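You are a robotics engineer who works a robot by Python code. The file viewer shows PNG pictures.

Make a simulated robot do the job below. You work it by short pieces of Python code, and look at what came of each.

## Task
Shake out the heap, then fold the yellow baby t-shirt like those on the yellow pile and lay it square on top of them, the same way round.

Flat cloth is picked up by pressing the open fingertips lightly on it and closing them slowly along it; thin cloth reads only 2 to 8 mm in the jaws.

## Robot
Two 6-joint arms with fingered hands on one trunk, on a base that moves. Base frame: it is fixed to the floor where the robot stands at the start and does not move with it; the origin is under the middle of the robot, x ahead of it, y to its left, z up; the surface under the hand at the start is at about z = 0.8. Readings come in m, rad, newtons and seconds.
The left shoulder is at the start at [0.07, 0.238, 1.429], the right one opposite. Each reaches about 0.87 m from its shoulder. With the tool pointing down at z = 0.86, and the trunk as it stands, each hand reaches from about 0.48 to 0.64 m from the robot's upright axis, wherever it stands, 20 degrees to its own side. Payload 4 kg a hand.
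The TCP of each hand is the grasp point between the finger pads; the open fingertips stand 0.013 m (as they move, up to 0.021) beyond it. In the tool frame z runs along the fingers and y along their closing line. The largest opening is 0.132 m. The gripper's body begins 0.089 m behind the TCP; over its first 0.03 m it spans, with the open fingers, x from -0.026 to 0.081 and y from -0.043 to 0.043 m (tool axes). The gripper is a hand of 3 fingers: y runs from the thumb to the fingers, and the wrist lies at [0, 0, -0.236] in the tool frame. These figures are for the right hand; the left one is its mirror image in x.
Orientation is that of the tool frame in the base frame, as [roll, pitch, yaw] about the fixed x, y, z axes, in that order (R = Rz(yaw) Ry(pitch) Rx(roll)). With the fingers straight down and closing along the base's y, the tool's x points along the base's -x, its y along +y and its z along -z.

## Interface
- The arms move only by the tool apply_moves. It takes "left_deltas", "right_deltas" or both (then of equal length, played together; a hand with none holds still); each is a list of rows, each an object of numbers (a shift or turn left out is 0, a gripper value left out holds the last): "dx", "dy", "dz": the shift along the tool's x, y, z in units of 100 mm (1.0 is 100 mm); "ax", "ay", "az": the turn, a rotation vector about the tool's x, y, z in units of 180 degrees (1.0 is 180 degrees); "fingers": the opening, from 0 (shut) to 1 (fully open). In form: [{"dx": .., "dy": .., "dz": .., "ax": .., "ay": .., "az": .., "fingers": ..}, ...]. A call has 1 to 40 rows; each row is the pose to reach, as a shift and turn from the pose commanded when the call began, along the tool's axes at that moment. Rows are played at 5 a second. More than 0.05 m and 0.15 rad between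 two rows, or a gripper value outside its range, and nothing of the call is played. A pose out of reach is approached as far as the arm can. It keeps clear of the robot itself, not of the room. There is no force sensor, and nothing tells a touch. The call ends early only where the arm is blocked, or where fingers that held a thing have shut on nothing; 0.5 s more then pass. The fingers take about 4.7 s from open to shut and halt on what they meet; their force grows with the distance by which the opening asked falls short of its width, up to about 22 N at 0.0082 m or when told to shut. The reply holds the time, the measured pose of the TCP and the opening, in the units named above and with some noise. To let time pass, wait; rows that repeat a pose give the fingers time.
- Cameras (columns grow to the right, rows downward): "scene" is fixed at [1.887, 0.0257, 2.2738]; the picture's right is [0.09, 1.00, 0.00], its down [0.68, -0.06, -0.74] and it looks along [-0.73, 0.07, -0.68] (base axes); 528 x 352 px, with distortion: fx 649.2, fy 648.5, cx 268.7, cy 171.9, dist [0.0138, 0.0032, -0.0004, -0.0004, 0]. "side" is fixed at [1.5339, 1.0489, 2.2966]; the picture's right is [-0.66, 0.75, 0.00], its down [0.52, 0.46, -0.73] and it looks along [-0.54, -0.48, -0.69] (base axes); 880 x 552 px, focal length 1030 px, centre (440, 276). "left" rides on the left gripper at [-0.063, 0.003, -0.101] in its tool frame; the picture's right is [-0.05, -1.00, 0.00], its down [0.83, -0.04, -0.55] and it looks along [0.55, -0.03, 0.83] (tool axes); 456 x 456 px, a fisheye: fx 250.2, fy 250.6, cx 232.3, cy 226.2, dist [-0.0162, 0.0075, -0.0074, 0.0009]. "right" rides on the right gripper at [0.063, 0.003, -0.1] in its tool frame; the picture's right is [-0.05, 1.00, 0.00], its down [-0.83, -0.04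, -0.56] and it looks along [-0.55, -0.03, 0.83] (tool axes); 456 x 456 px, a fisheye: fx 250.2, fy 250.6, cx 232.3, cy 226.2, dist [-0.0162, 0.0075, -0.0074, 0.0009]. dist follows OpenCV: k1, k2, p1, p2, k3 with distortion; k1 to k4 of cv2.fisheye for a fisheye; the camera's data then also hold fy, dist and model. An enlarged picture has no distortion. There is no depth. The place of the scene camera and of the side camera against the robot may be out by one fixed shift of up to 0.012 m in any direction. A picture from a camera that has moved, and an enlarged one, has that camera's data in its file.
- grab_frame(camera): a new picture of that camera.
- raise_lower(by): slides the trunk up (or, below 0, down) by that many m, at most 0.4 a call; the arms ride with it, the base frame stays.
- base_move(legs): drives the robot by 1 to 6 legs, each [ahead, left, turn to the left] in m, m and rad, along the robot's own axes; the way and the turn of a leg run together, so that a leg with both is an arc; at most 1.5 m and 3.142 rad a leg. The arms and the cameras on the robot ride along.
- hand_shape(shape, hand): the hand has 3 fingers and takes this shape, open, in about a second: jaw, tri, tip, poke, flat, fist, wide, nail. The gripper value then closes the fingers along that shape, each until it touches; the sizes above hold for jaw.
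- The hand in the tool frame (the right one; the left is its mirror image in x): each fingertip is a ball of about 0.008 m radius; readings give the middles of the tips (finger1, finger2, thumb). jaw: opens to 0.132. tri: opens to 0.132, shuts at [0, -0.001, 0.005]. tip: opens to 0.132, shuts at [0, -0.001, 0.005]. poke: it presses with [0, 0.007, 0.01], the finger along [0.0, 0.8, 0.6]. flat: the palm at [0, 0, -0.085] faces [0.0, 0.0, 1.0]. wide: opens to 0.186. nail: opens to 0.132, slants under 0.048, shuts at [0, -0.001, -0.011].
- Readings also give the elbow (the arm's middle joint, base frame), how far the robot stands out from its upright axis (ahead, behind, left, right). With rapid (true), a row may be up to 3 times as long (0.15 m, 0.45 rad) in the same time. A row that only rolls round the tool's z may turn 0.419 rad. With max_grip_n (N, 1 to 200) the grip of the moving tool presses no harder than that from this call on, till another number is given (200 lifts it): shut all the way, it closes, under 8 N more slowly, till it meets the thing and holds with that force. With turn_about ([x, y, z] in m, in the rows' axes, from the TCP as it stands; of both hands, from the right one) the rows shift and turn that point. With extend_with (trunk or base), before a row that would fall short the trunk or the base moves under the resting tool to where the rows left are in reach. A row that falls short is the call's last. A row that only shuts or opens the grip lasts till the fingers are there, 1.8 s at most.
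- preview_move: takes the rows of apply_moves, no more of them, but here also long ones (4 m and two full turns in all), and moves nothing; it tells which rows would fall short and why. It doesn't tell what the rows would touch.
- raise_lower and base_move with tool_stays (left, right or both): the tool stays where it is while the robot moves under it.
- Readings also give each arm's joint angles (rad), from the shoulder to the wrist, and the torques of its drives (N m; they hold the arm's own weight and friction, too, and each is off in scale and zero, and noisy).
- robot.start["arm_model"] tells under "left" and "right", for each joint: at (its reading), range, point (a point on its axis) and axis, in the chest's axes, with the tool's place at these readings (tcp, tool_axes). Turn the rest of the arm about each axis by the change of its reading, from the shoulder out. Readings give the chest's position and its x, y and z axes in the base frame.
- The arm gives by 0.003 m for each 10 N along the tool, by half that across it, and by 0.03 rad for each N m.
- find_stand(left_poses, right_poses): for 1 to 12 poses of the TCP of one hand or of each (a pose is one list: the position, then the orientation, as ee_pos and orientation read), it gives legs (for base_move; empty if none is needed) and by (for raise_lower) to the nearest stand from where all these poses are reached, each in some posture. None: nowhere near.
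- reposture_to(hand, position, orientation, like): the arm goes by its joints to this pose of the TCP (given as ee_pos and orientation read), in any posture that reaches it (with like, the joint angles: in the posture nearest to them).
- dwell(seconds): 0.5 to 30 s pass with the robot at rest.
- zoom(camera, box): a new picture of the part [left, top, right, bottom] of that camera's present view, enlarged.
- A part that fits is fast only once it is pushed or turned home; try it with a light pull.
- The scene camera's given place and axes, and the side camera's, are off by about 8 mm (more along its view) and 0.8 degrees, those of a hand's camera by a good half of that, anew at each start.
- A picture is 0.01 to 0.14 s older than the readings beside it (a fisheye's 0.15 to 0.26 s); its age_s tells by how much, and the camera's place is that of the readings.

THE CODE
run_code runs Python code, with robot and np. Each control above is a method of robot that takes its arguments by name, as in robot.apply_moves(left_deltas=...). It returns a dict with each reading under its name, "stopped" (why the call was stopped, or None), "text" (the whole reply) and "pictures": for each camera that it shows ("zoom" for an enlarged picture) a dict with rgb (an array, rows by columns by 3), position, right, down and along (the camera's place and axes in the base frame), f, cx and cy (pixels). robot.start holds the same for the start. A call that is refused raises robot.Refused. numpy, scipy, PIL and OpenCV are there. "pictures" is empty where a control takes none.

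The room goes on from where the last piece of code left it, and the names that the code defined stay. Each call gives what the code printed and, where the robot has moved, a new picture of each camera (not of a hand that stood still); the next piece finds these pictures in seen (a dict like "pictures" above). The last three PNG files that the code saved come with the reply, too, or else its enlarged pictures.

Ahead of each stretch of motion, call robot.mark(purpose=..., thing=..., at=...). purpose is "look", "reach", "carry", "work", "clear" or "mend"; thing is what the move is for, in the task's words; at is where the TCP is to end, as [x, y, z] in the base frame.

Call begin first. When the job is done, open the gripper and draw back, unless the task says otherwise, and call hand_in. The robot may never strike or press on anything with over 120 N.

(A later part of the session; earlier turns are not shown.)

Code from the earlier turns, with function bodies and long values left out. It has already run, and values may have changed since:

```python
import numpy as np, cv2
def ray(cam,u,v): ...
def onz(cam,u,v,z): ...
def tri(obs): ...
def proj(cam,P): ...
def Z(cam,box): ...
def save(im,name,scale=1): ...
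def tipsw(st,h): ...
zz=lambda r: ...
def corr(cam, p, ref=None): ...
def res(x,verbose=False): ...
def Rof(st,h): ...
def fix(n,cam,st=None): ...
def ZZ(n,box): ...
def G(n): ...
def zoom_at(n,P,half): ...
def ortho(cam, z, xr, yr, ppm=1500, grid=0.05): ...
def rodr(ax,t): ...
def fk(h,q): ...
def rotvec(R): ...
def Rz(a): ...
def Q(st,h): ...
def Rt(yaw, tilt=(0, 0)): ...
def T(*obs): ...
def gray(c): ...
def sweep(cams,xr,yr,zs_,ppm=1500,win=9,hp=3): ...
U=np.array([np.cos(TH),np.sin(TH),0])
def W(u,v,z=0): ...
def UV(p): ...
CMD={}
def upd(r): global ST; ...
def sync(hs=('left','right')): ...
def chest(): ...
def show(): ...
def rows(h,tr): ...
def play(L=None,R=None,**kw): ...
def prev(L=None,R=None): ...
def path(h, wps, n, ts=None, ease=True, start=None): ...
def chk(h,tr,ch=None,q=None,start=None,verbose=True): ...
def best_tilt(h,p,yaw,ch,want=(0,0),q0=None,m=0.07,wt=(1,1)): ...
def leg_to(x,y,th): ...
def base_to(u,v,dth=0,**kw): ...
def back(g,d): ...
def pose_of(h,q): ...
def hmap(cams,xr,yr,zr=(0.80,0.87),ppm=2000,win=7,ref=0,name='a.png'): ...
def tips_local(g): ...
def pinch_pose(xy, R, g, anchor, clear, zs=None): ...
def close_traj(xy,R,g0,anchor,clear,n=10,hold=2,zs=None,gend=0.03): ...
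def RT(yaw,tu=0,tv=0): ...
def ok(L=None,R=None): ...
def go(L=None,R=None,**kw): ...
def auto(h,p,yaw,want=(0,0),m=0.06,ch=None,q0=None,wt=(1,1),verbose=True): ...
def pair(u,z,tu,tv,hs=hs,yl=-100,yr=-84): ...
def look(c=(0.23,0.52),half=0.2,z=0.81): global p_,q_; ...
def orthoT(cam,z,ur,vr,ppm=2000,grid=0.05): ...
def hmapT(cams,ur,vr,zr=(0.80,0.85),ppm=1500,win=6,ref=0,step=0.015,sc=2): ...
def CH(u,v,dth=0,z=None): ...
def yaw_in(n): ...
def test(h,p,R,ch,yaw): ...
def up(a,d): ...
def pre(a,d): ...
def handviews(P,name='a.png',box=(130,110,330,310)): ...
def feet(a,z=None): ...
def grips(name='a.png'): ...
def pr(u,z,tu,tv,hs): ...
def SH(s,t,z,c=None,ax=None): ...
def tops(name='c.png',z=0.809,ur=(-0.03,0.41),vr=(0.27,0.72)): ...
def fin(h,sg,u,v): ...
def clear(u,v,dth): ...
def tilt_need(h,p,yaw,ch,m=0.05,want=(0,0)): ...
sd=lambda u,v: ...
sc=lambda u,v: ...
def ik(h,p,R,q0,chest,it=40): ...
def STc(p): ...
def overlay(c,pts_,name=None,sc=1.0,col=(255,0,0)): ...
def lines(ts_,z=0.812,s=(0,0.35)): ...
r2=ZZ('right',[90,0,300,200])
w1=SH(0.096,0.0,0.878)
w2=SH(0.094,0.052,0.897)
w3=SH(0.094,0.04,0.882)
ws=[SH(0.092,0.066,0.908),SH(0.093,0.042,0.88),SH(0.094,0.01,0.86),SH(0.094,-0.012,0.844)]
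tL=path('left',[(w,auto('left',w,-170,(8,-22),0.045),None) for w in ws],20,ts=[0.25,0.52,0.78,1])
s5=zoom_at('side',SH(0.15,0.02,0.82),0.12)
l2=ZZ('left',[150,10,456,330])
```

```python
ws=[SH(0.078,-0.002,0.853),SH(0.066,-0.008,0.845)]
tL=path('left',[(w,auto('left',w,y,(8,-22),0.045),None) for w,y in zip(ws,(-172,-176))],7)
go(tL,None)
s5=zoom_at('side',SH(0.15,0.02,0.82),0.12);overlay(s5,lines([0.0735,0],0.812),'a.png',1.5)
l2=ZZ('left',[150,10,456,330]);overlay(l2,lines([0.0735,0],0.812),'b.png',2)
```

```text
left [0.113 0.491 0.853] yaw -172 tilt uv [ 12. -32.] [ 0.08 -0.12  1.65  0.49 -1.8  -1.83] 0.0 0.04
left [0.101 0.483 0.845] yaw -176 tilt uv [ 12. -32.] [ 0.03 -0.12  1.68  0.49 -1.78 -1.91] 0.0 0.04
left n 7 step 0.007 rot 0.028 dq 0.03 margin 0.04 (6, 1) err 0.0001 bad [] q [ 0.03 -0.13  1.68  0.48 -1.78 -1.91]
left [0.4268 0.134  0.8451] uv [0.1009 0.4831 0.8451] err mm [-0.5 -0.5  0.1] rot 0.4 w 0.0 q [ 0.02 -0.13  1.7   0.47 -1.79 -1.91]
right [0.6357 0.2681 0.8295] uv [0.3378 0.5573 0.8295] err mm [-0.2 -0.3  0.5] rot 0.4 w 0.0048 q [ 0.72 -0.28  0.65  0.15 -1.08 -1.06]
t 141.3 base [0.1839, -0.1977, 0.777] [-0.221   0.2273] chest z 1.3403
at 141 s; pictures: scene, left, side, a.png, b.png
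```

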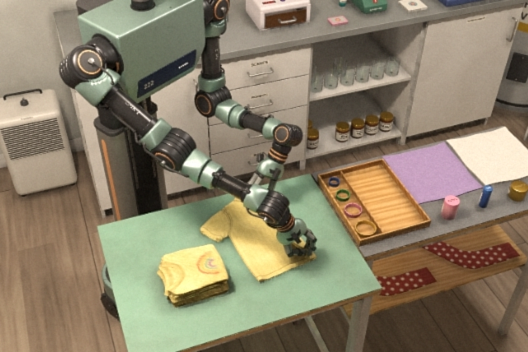

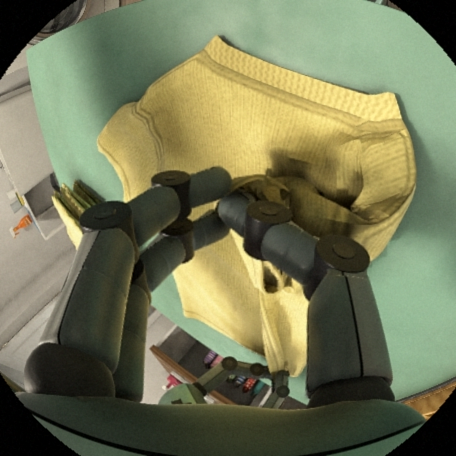

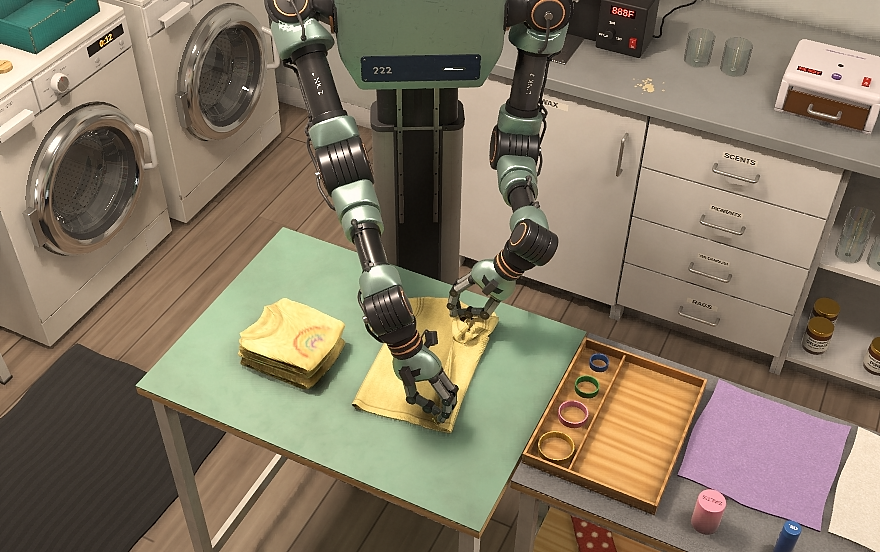

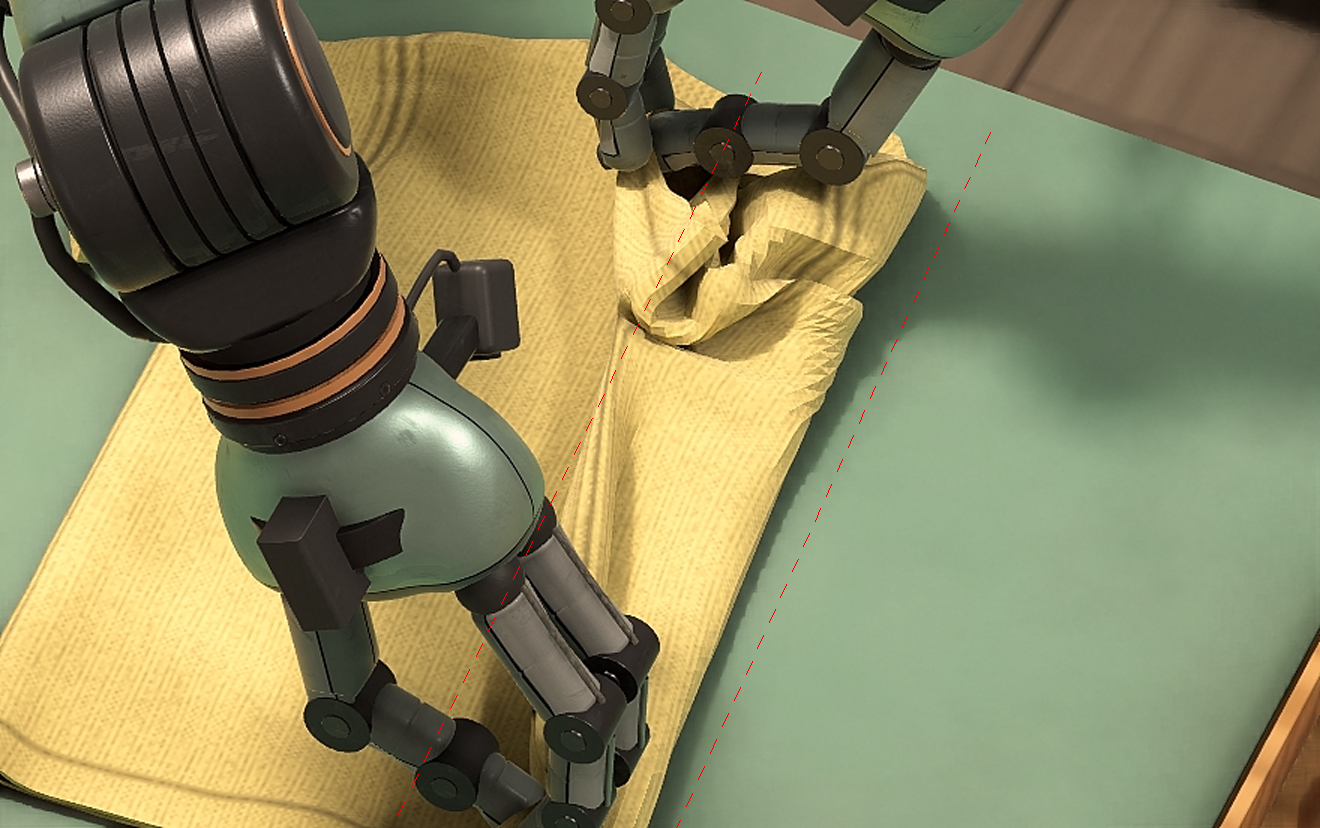

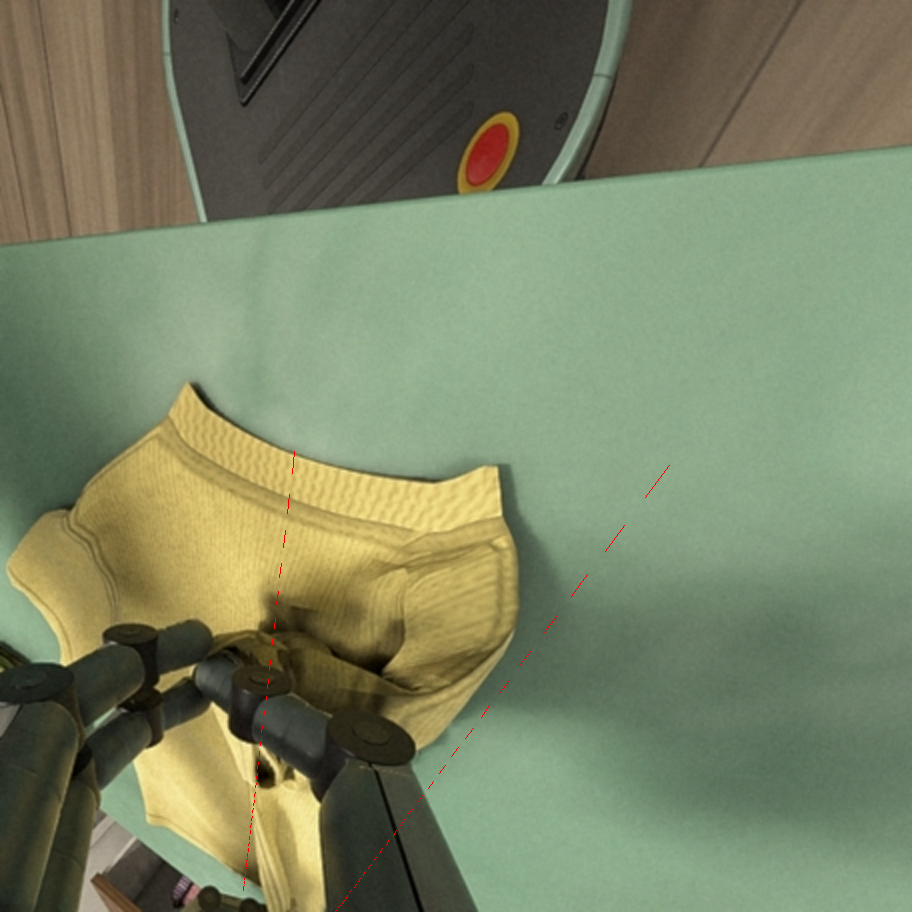

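```python
robot.mark(purpose='clear',thing='yellow baby t-shirt: let go of the left flap',at=SH(0.08,0.05,0.93).tolist())
# left: ease back, open with the thumb still, draw out over the sleeve's tip and up
pl,Rl=CMD['left'];yl=Rl[:,1]
a=(SH(0.078,-0.012,0.843),Rl,0.0);b=(a[0]+0.011*yl,Rl,0.17)
w=SH(0.075,-0.022,0.885);c=(w,auto('left',w,-176,(12,-36),0.04),0.22);w=SH(0.07,0.07,0.925);e=(w,auto('left',w,-165,(8,-22),0.05),0.25)
tL=path('left',[a],2)+path('left',[b],5,start=a,ease=False)+[b]+path('left',[c,e],12,start=b,ts=[0.4,1])
pr0,Rr=CMD['right'];yr=Rr[:,1]
a2=(SH(0.309,0.043,0.828),Rr,0.0);b2=(a2[0]-0.011*yr+[0,0,0.008],Rr,0.17)
c2=(b2[0]+[0,0,0.03]+0.004*U,Rr,0.2);w=SH(0.32,-0.05,0.92);e2=(w,auto('right',w,0,(0,12),0.05),0.25)
tR=path('right',[a2],2)+path('right',[b2],5,start=a2,ease=False)+[b2]+path('right',[c2,e2],12,start=b2,ts=[0.4,1])
go(tL,tR)
look((0.19,0.49),0.17);overlay(q_,lines([0.0735,0]),'b.png',1.3);save(np.hstack([overlay(G('right'),lines([0.0735,0]),sc=1.7),overlay(G('left'),lines([0.0735,0]),sc=1.7)]),'c.png')
```

```text
left [0.112 0.47  0.885] yaw -176 tilt uv [ 13. -38.] [ 0.07 -0.13  1.71  0.6  -1.87 -1.84] 0.0 0.04
left [0.097 0.561 0.925] yaw -165 tilt uv [ 13. -23.] [ 0.13  0.01  1.88  0.52 -1.96 -1.61] 0.0 0.05
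right [0.358 0.468 0.92 ] yaw 0 tilt uv [-2. 12.] [ 0.69 -0.24  1.05 -0.   -1.65 -0.92] 0.0 0.05
left n 20 step 0.019 rot 0.052 dq 0.05 margin -0.01 (6, 1) err 0.0002 bad [5, 6, 7, 8, 9] q [ 0.13  0.02  1.88  0.53 -1.96 -1.6 ]
right n 20 step 0.018 rot 0.049 dq 0.09 margin 0.01 (12, 1) err 0.0002 bad [] q [ 0.7  -0.24  1.04  0.01 -1.66 -0.92]
left hand would fall short: row 7, 8, 9 (row 7: the arm would meet the robot's body; short by 0.003 m and 0.0 rad; another posture of the arm reaches the last pose; with extend_with the robot looks for a place from which the rows are in reach)
left fingertips at the last pose, as now bent (base frame): [[0.398, 0.195, 0.923], [0.417, 0.208, 0.925], [0.402, 0.211, 0.922]]
right fingertips at the last pose, as now bent (base frame): [[0.666, 0.191, 0.918], [0.689, 0.196, 0.917], [0.681, 0.181, 0.918]]
NOT PLAYED
at 141 s; pictures: scene, side, a.png, b.png, c.png
```

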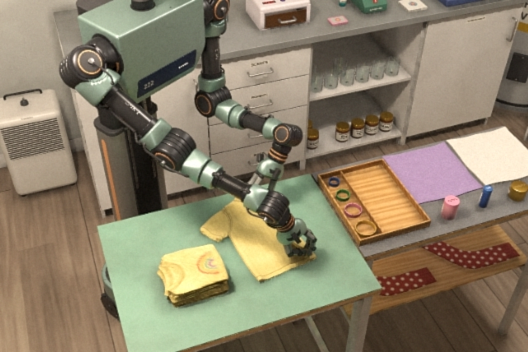

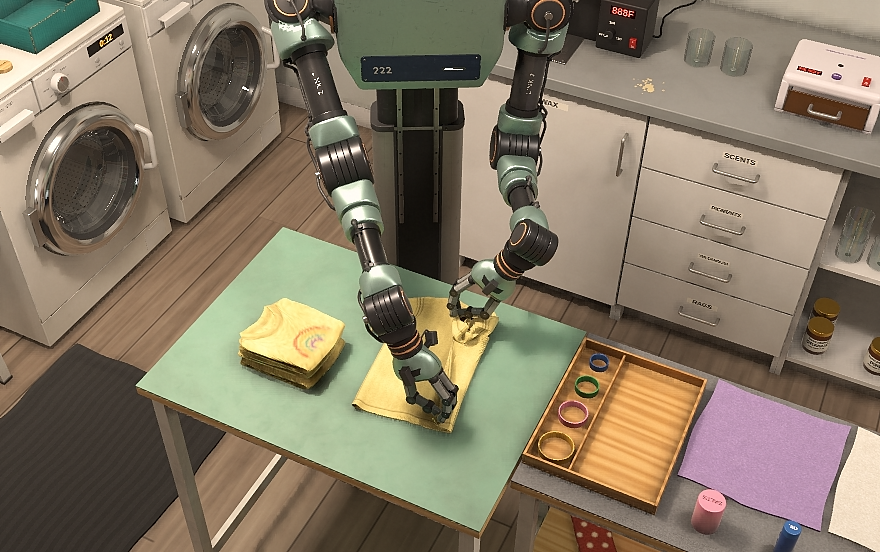

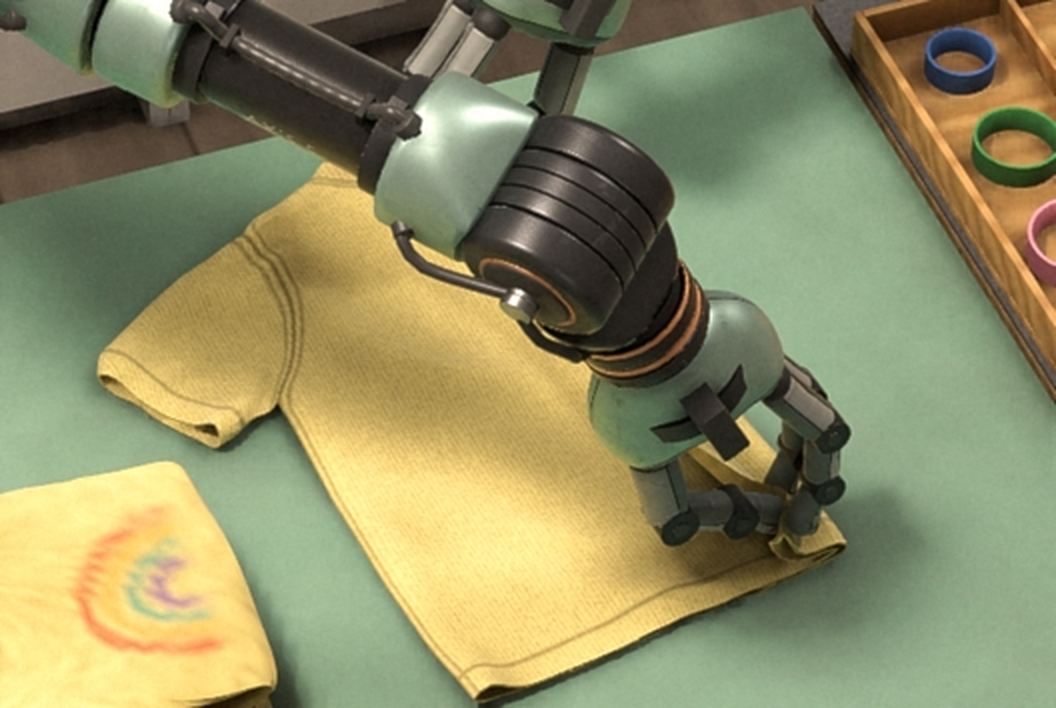

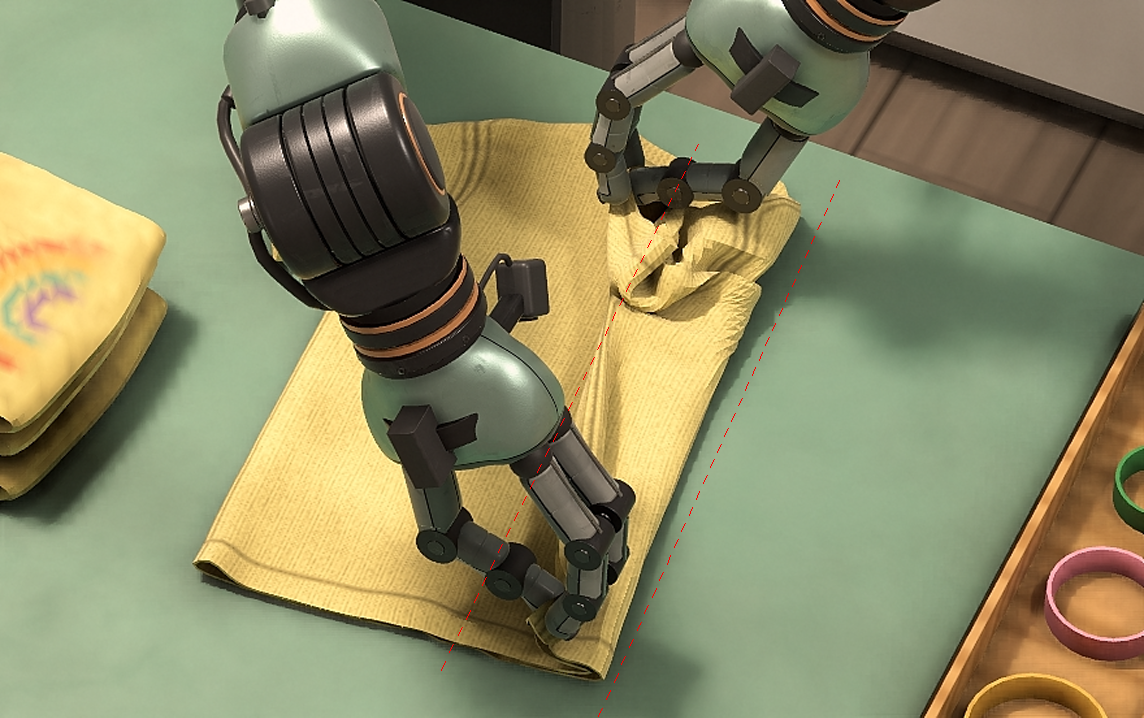

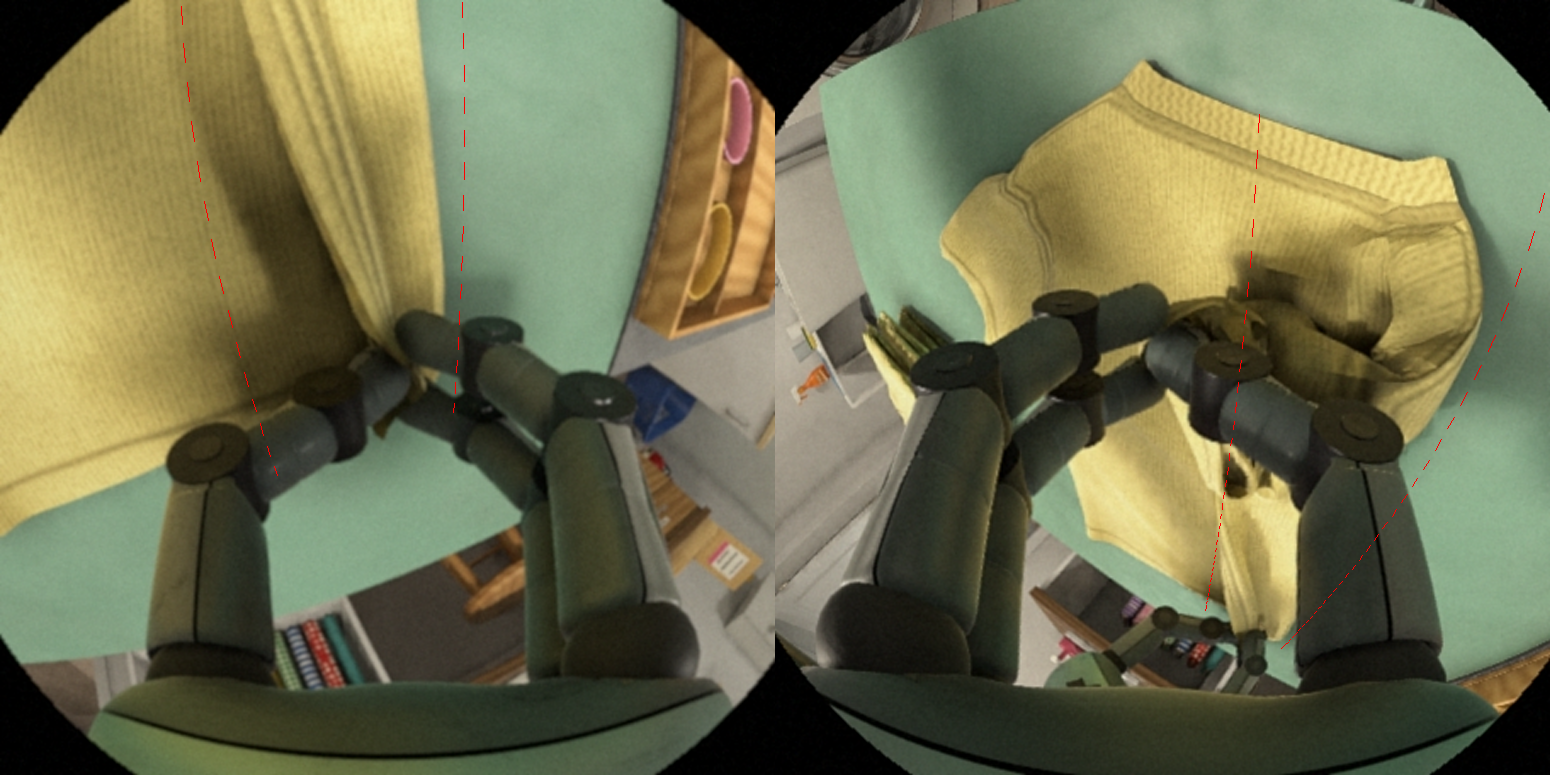

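```python
Rl=RT(-176,13,-37);yl=Rl[:,1]
a=(SH(0.078,-0.011,0.845),Rl,0.0);b=(a[0]+0.011*yl,Rl,0.17)
w=SH(0.075,-0.022,0.888);c=(w,RT(-176,14,-40),0.22);w=SH(0.06,0.085,0.925);e=(w,auto('left',w,-165,(8,-22),0.05),0.25)
tL=path('left',[a],2)+path('left',[b],5,start=a,ease=False)+[b]+path('left',[c,e],12,start=b,ts=[0.4,1])
go(tL,None)
s5=zoom_at('side',SH(0.15,0.02,0.82),0.12);overlay(s5,lines([0.0735,0],0.812),'a.png',1.5)
l2=ZZ('left',[60,20,330,290]);overlay(l2,lines([0.0735,0],0.812),'b.png',2)
```

```text
left [0.086 0.575 0.925] yaw -165 tilt uv [ 12. -23.] [ 0.13  0.08  1.88  0.6  -1.96 -1.58] 0.0 0.05
left n 20 step 0.021 rot 0.060 dq 0.07 margin 0.04 (13, 1) err 0.0002 bad [] q [ 0.13  0.08  1.88  0.59 -1.96 -1.59]
left [0.3884 0.2181 0.9251] uv [0.086  0.5744 0.9251] err mm [ 0.5 -0.9  0.1] rot 0.2 w 0.0312 q [ 0.13  0.07  1.9   0.57 -1.97 -1.58]
right [0.6356 0.2684 0.8294] uv [0.3377 0.5576 0.8294] err mm [-0.3 -0.   0.4] rot 0.4 w 0.0048 q [ 0.72 -0.28  0.65  0.15 -1.08 -1.06]
t 146.7 base [0.1839, -0.1977, 0.777] [-0.221   0.2273] chest z 1.3403
at 147 s; pictures: scene, left, side, a.png, b.png
```

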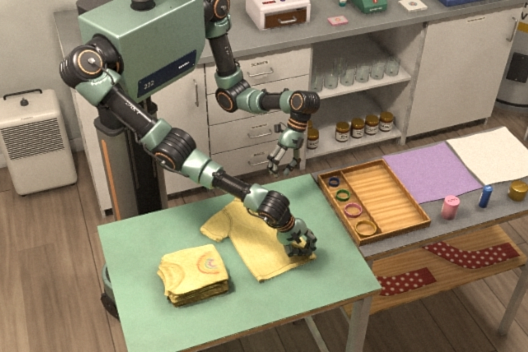

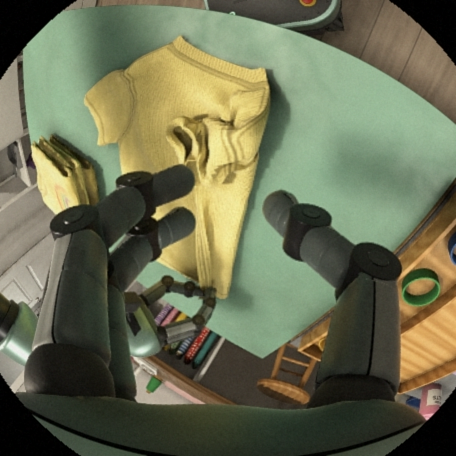

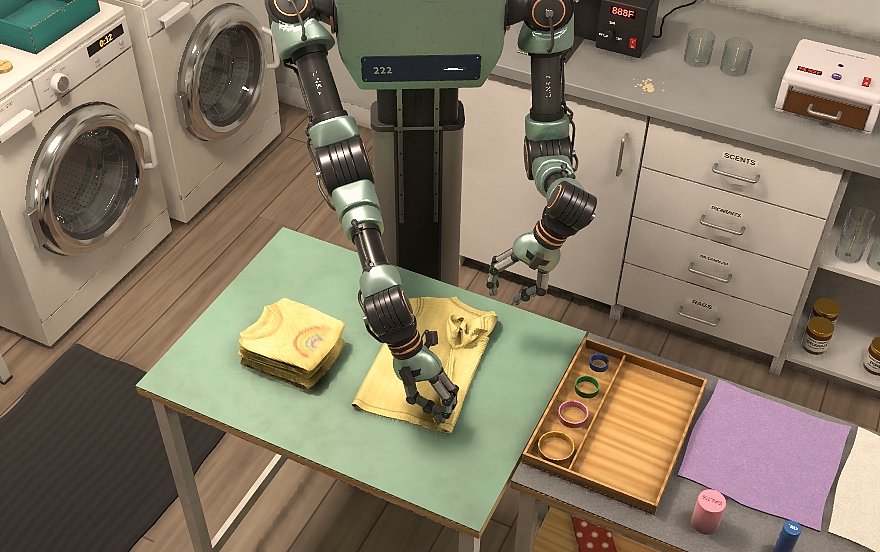

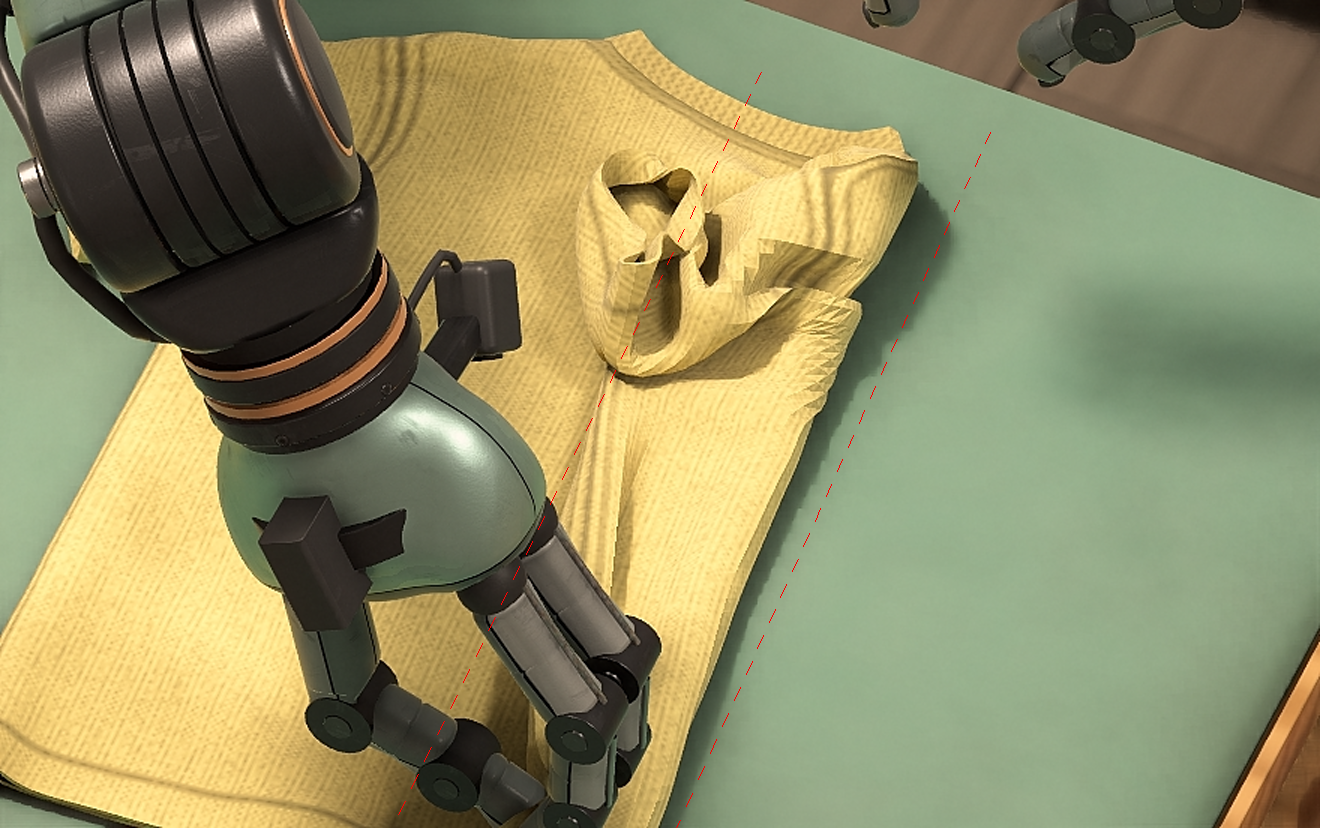

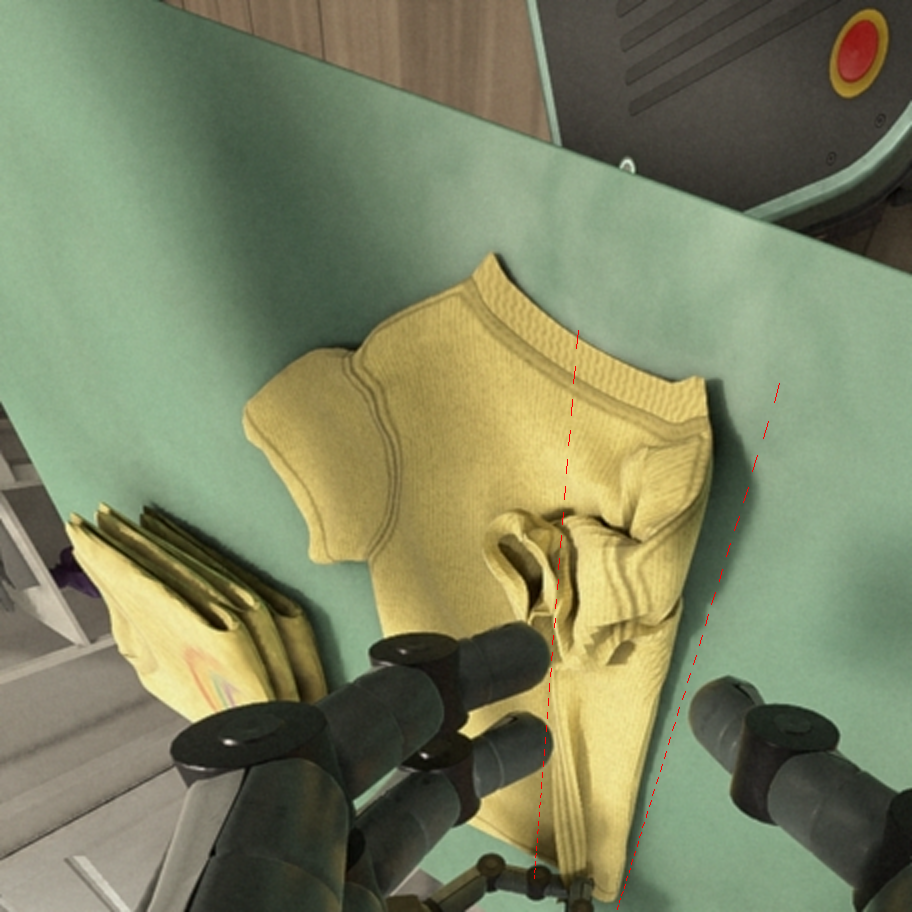

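```python
sync(); show()
look(SH(0.17,0.0,0.81),0.22,0.81) if False else None
```

```text
left [0.3884 0.2181 0.9251] uv [0.086  0.5744 0.9251] err mm [0. 0. 0.] rot 0.0 w 0.0312 q [ 0.13  0.07  1.9   0.57 -1.97 -1.58]
right [0.6356 0.2684 0.8294] uv [0.3377 0.5576 0.8294] err mm [0. 0. 0.] rot 0.0 w 0.0048 q [ 0.72 -0.28  0.65  0.15 -1.08 -1.06]
t 146.7 base [0.1839, -0.1977, 0.777] [-0.221   0.2273] chest z 1.3403
at 147 s; pictures: none, as the robot has not moved
```

```python
look((0.2,0.5),0.22,0.81); tops()
```

```text
at 147 s; pictures: a.png, b.png, c.png
```

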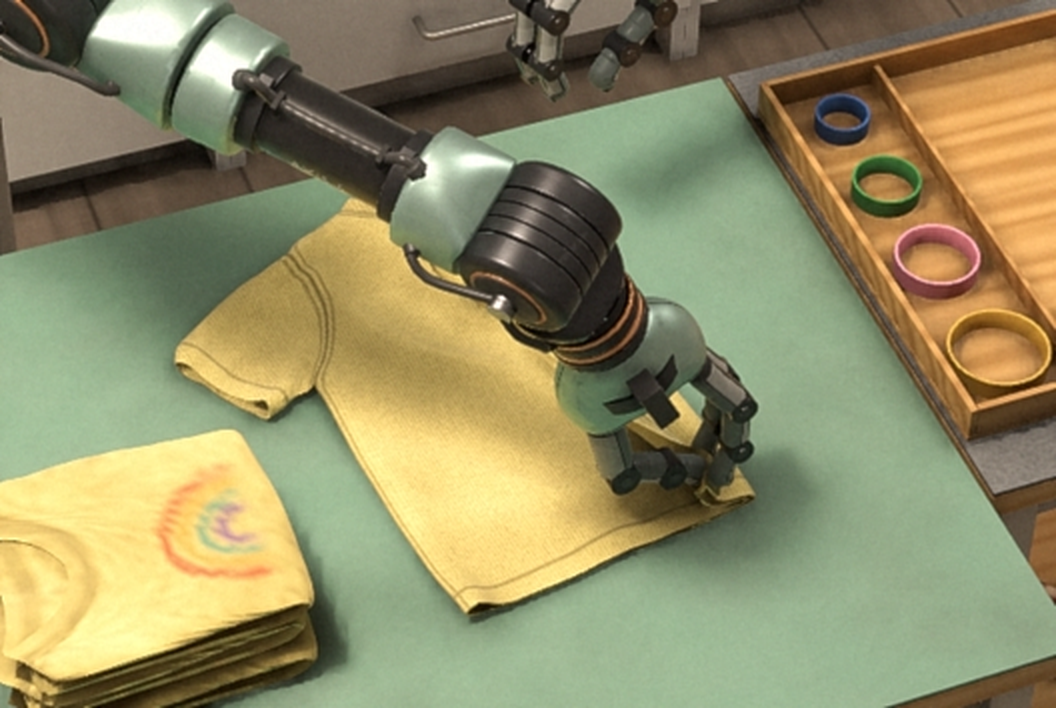

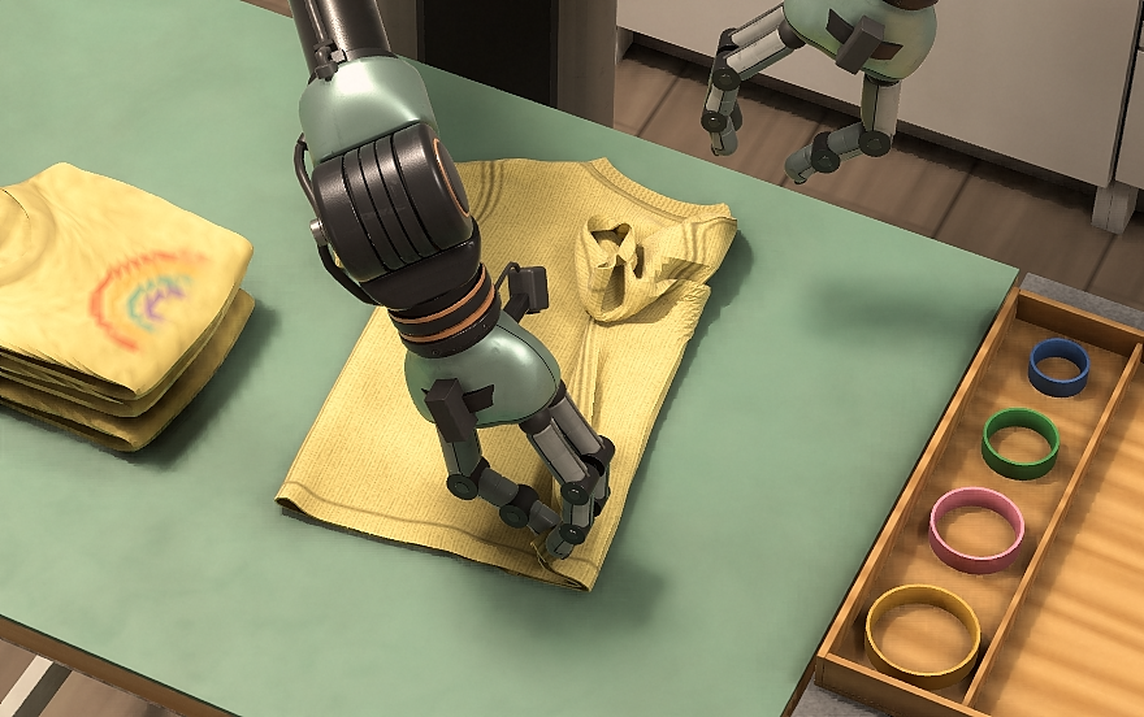

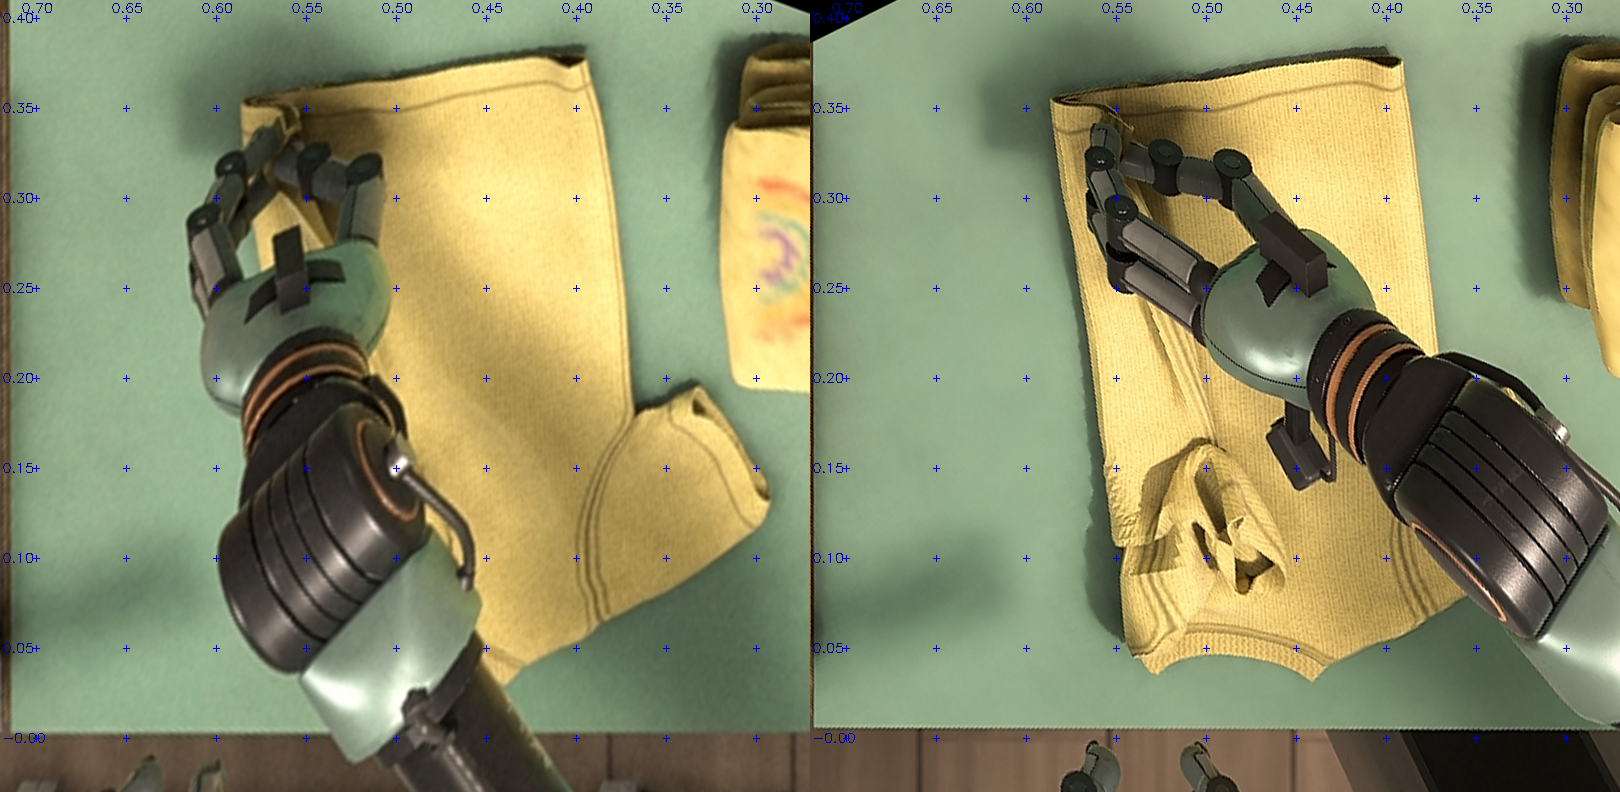

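```python
z1=zoom_at('side',W(0.11,0.51,0.82),0.085); save(z1['rgb'],'a.png',1.3)
```

```text
at 147 s; pictures: a.png
```

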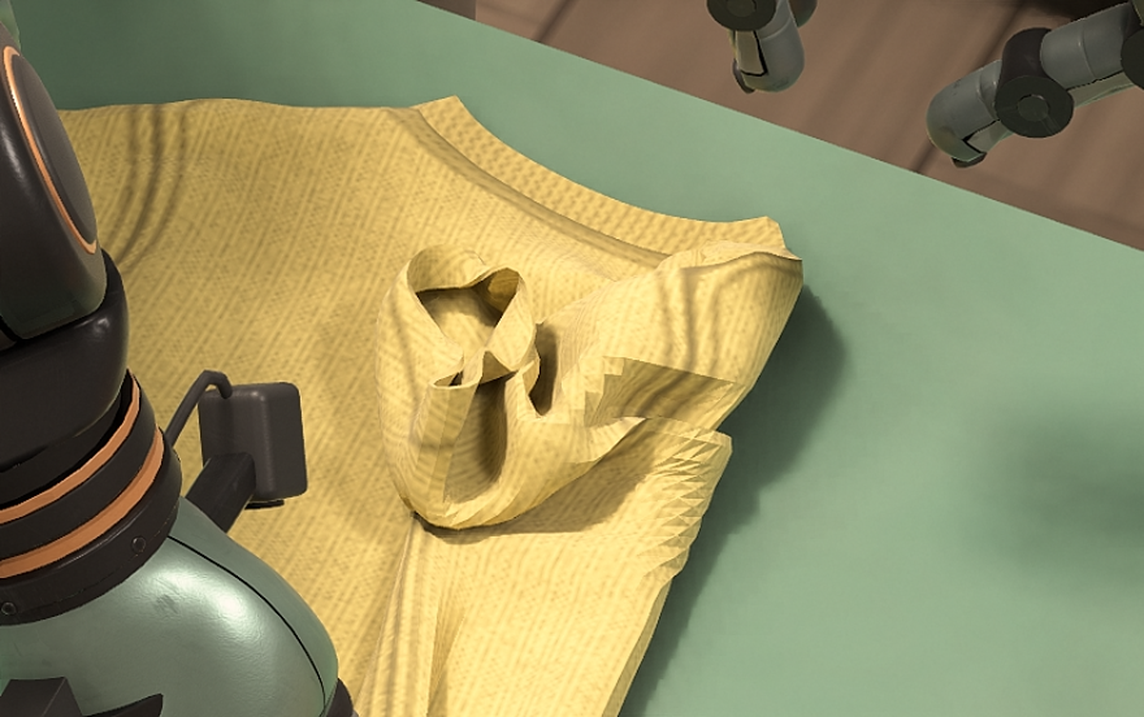

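```python
cl=G('left'); cr=G('right'); save(cl['rgb'],'b.png',1.8); save(cr['rgb'],'c.png',1.8)
```

```text
at 147 s; pictures: b.png, c.png
```

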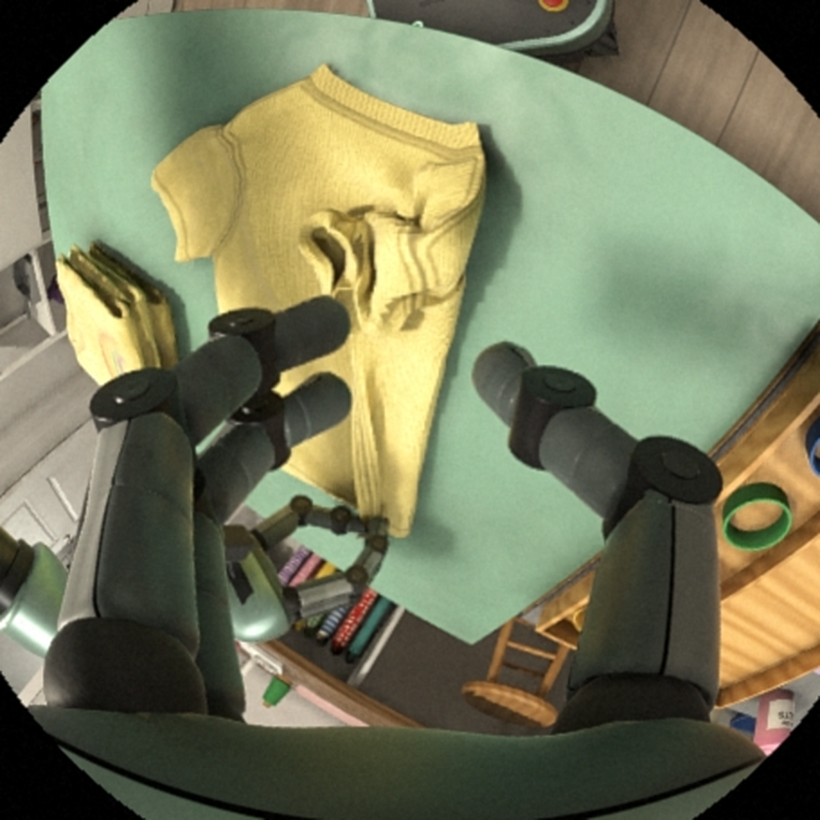

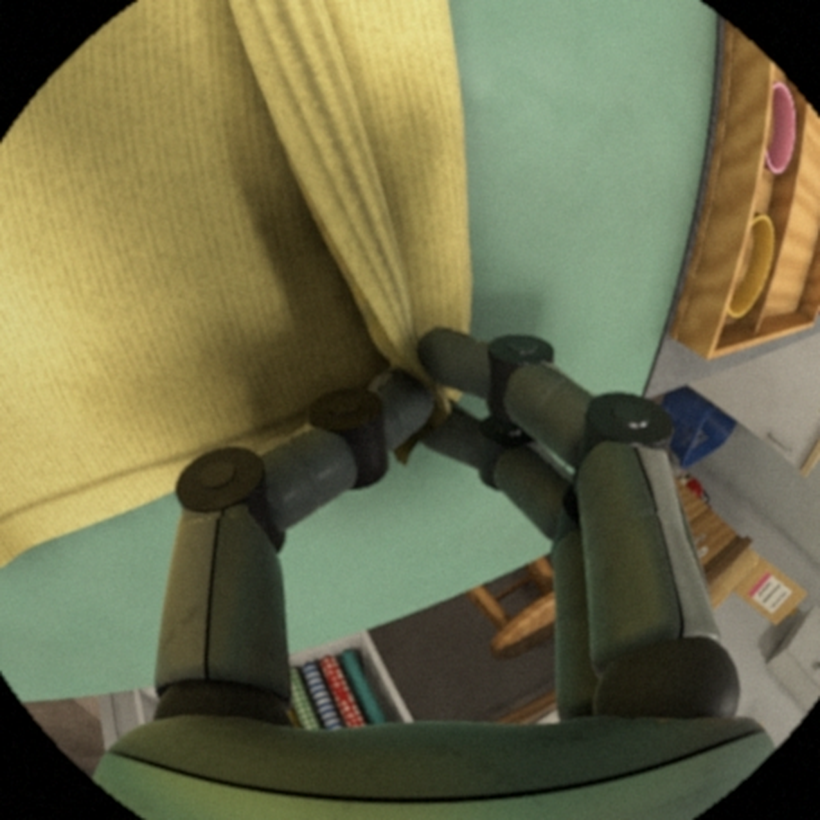

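```python
im=hmapT([z1,cl],(0.02,0.21),(0.44,0.59),zr=(0.80,0.86),ppm=1800,win=7,step=0.015,sc=3)
save(im,'a.png',1)
zl=zoom_at('left',W(0.11,0.51,0.82),0.075); save(zl['rgb'],'b.png',2)
```

```text
at 147 s; pictures: a.png, b.png
```

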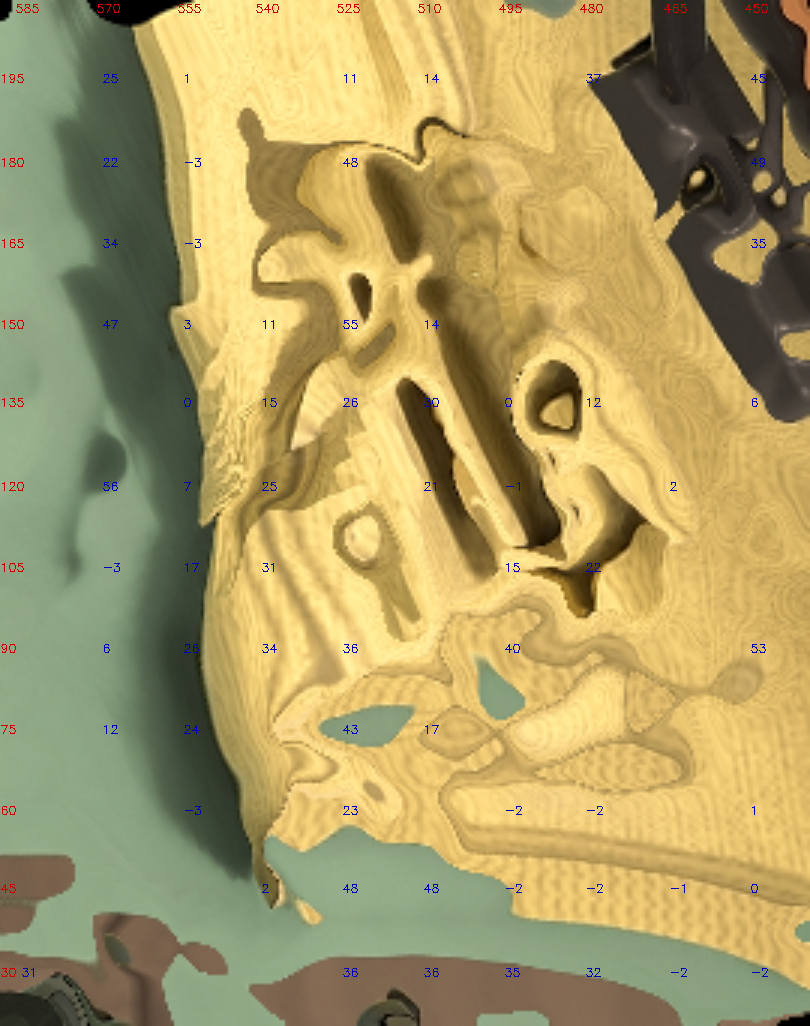

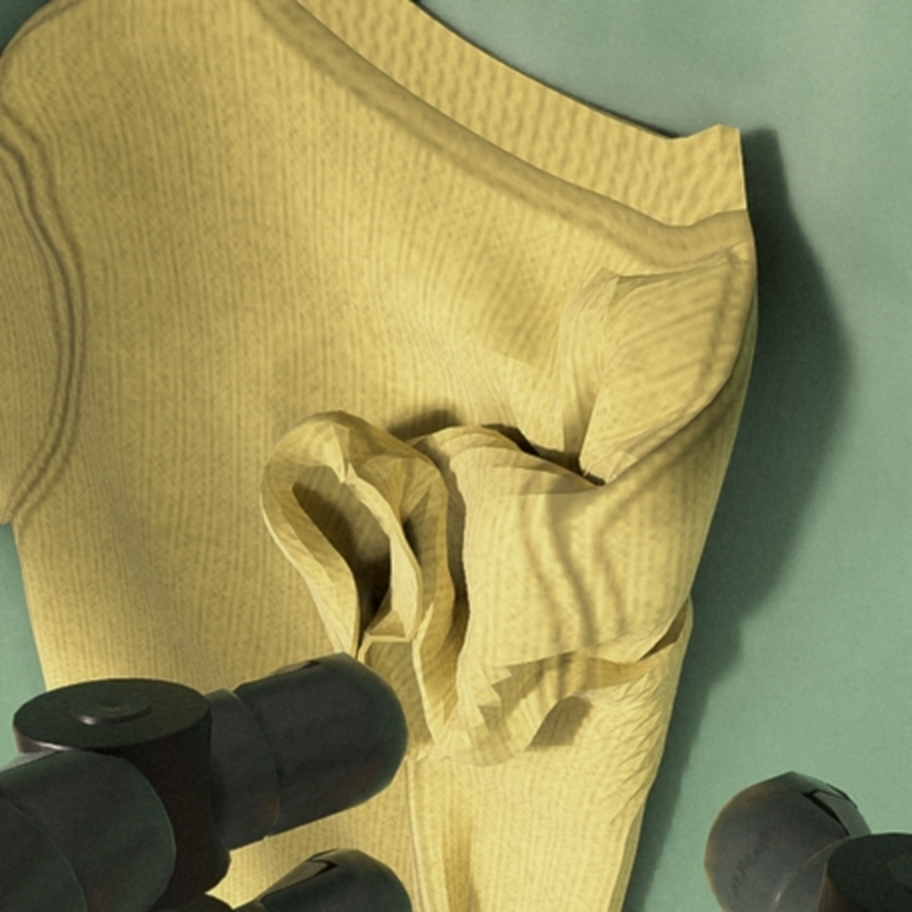

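```python
def t2(a,b):
    p,e=T((z1,a[0]/1.3,a[1]/1.3),(zl,b[0]/2,b[1]/2)); print(a,b,'uv',np.round(UV(p),4),'st',np.round(STc(p),4),e); return p
for a,b in [((490,275),(345,475)),((405,275),(265,480)),((520,275),(440,480)),((487,352),(412,635)),((460,358),(358,650)),((440,250),(330,412)),((800,260),(750,245)),((770,218),(738,128)),((680,252),(612,272)),((730,435),(690,600)),((610,360),(490,670))]:
    t2(a,b)
def epi(camA,ptA,camB,zs=np.arange(0.80,0.87,0.01)):
    return np.array([proj(camB,onz(camA,ptA[0],ptA[1],z))[0] for z in zs])
im=cv2.resize(np.ascontiguousarray(zl['rgb']).astype(np.uint8),None,fx=2,fy=2,interpolation=cv2.INTER_CUBIC)
im2=cv2.resize(np.ascontiguousarray(z1['rgb']).astype(np.uint8),None,fx=1.3,fy=1.3,interpolation=cv2.INTER_CUBIC)
cols=[(255,0,0),(0,0,255),(0,150,0),(255,0,255),(0,0,0),(0,200,200)]
for k,a in enumerate([(490,275),(405,275),(520,275),(487,352),(432,385),(455,527)]):
    e=epi(z1,(a[0]/1.3,a[1]/1.3),zl)*2
    cv2.circle(im2,a,4,cols[k],-1)
    for i,x in enumerate(e):
        cv2.circle(im,(int(x[0]),int(x[1])),3,cols[k],-1); cv2.putText(im,str(i),(int(x[0])+3,int(x[1])-3),0,0.4,cols[k],1)
save(im,'a.png',1); save(im2,'b.png',1)
```

```text
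(490, 275) (345, 475) uv [0.1042 0.4849 0.832 ] st [ 0.0688 -0.0069  0.832 ] [0.4 0.4]
(405, 275) (265, 480) uv [0.1131 0.4668 0.8319] st [ 0.0758 -0.0258  0.8319] [0.3 0.3]
(520, 275) (440, 480) uv [0.0996 0.4958 0.8275] st [0.0654 0.0045 0.8275] [5.5 5.5]
(487, 352) (412, 635) uv [0.13   0.5002 0.8327] st [0.0961 0.0057 0.8327] [4. 4.]
(460, 358) (358, 650) uv [0.1364 0.4936 0.8362] st [ 0.1018 -0.0015  0.8362] [1.2 1.2]
(440, 250) (330, 412) uv [0.0978 0.4715 0.8251] st [ 0.0611 -0.0195  0.8251] [3.2 3.2]
(800, 260) (750, 245) uv [0.0471 0.5409 0.8105] st [0.0179 0.0548 0.8105] [0.7 0.7]
(770, 218) (738, 128) uv [0.0343 0.5296 0.8068] st [0.004  0.045  0.8068] [1.6 1.6]
(680, 252) (612, 272) uv [0.059  0.5168 0.8113] st [0.0272 0.0296 0.8113] [1.8 1.8]
(730, 435) (690, 600) uv [0.1071 0.5508 0.8096] st [0.0786 0.0584 0.8096] [0.7 0.7]
(610, 360) (490, 670) uv [0.1234 0.5255 0.8392] st [0.0922 0.0315 0.8392] [0.1 0.1]
at 147 s; pictures: a.png, b.png
```

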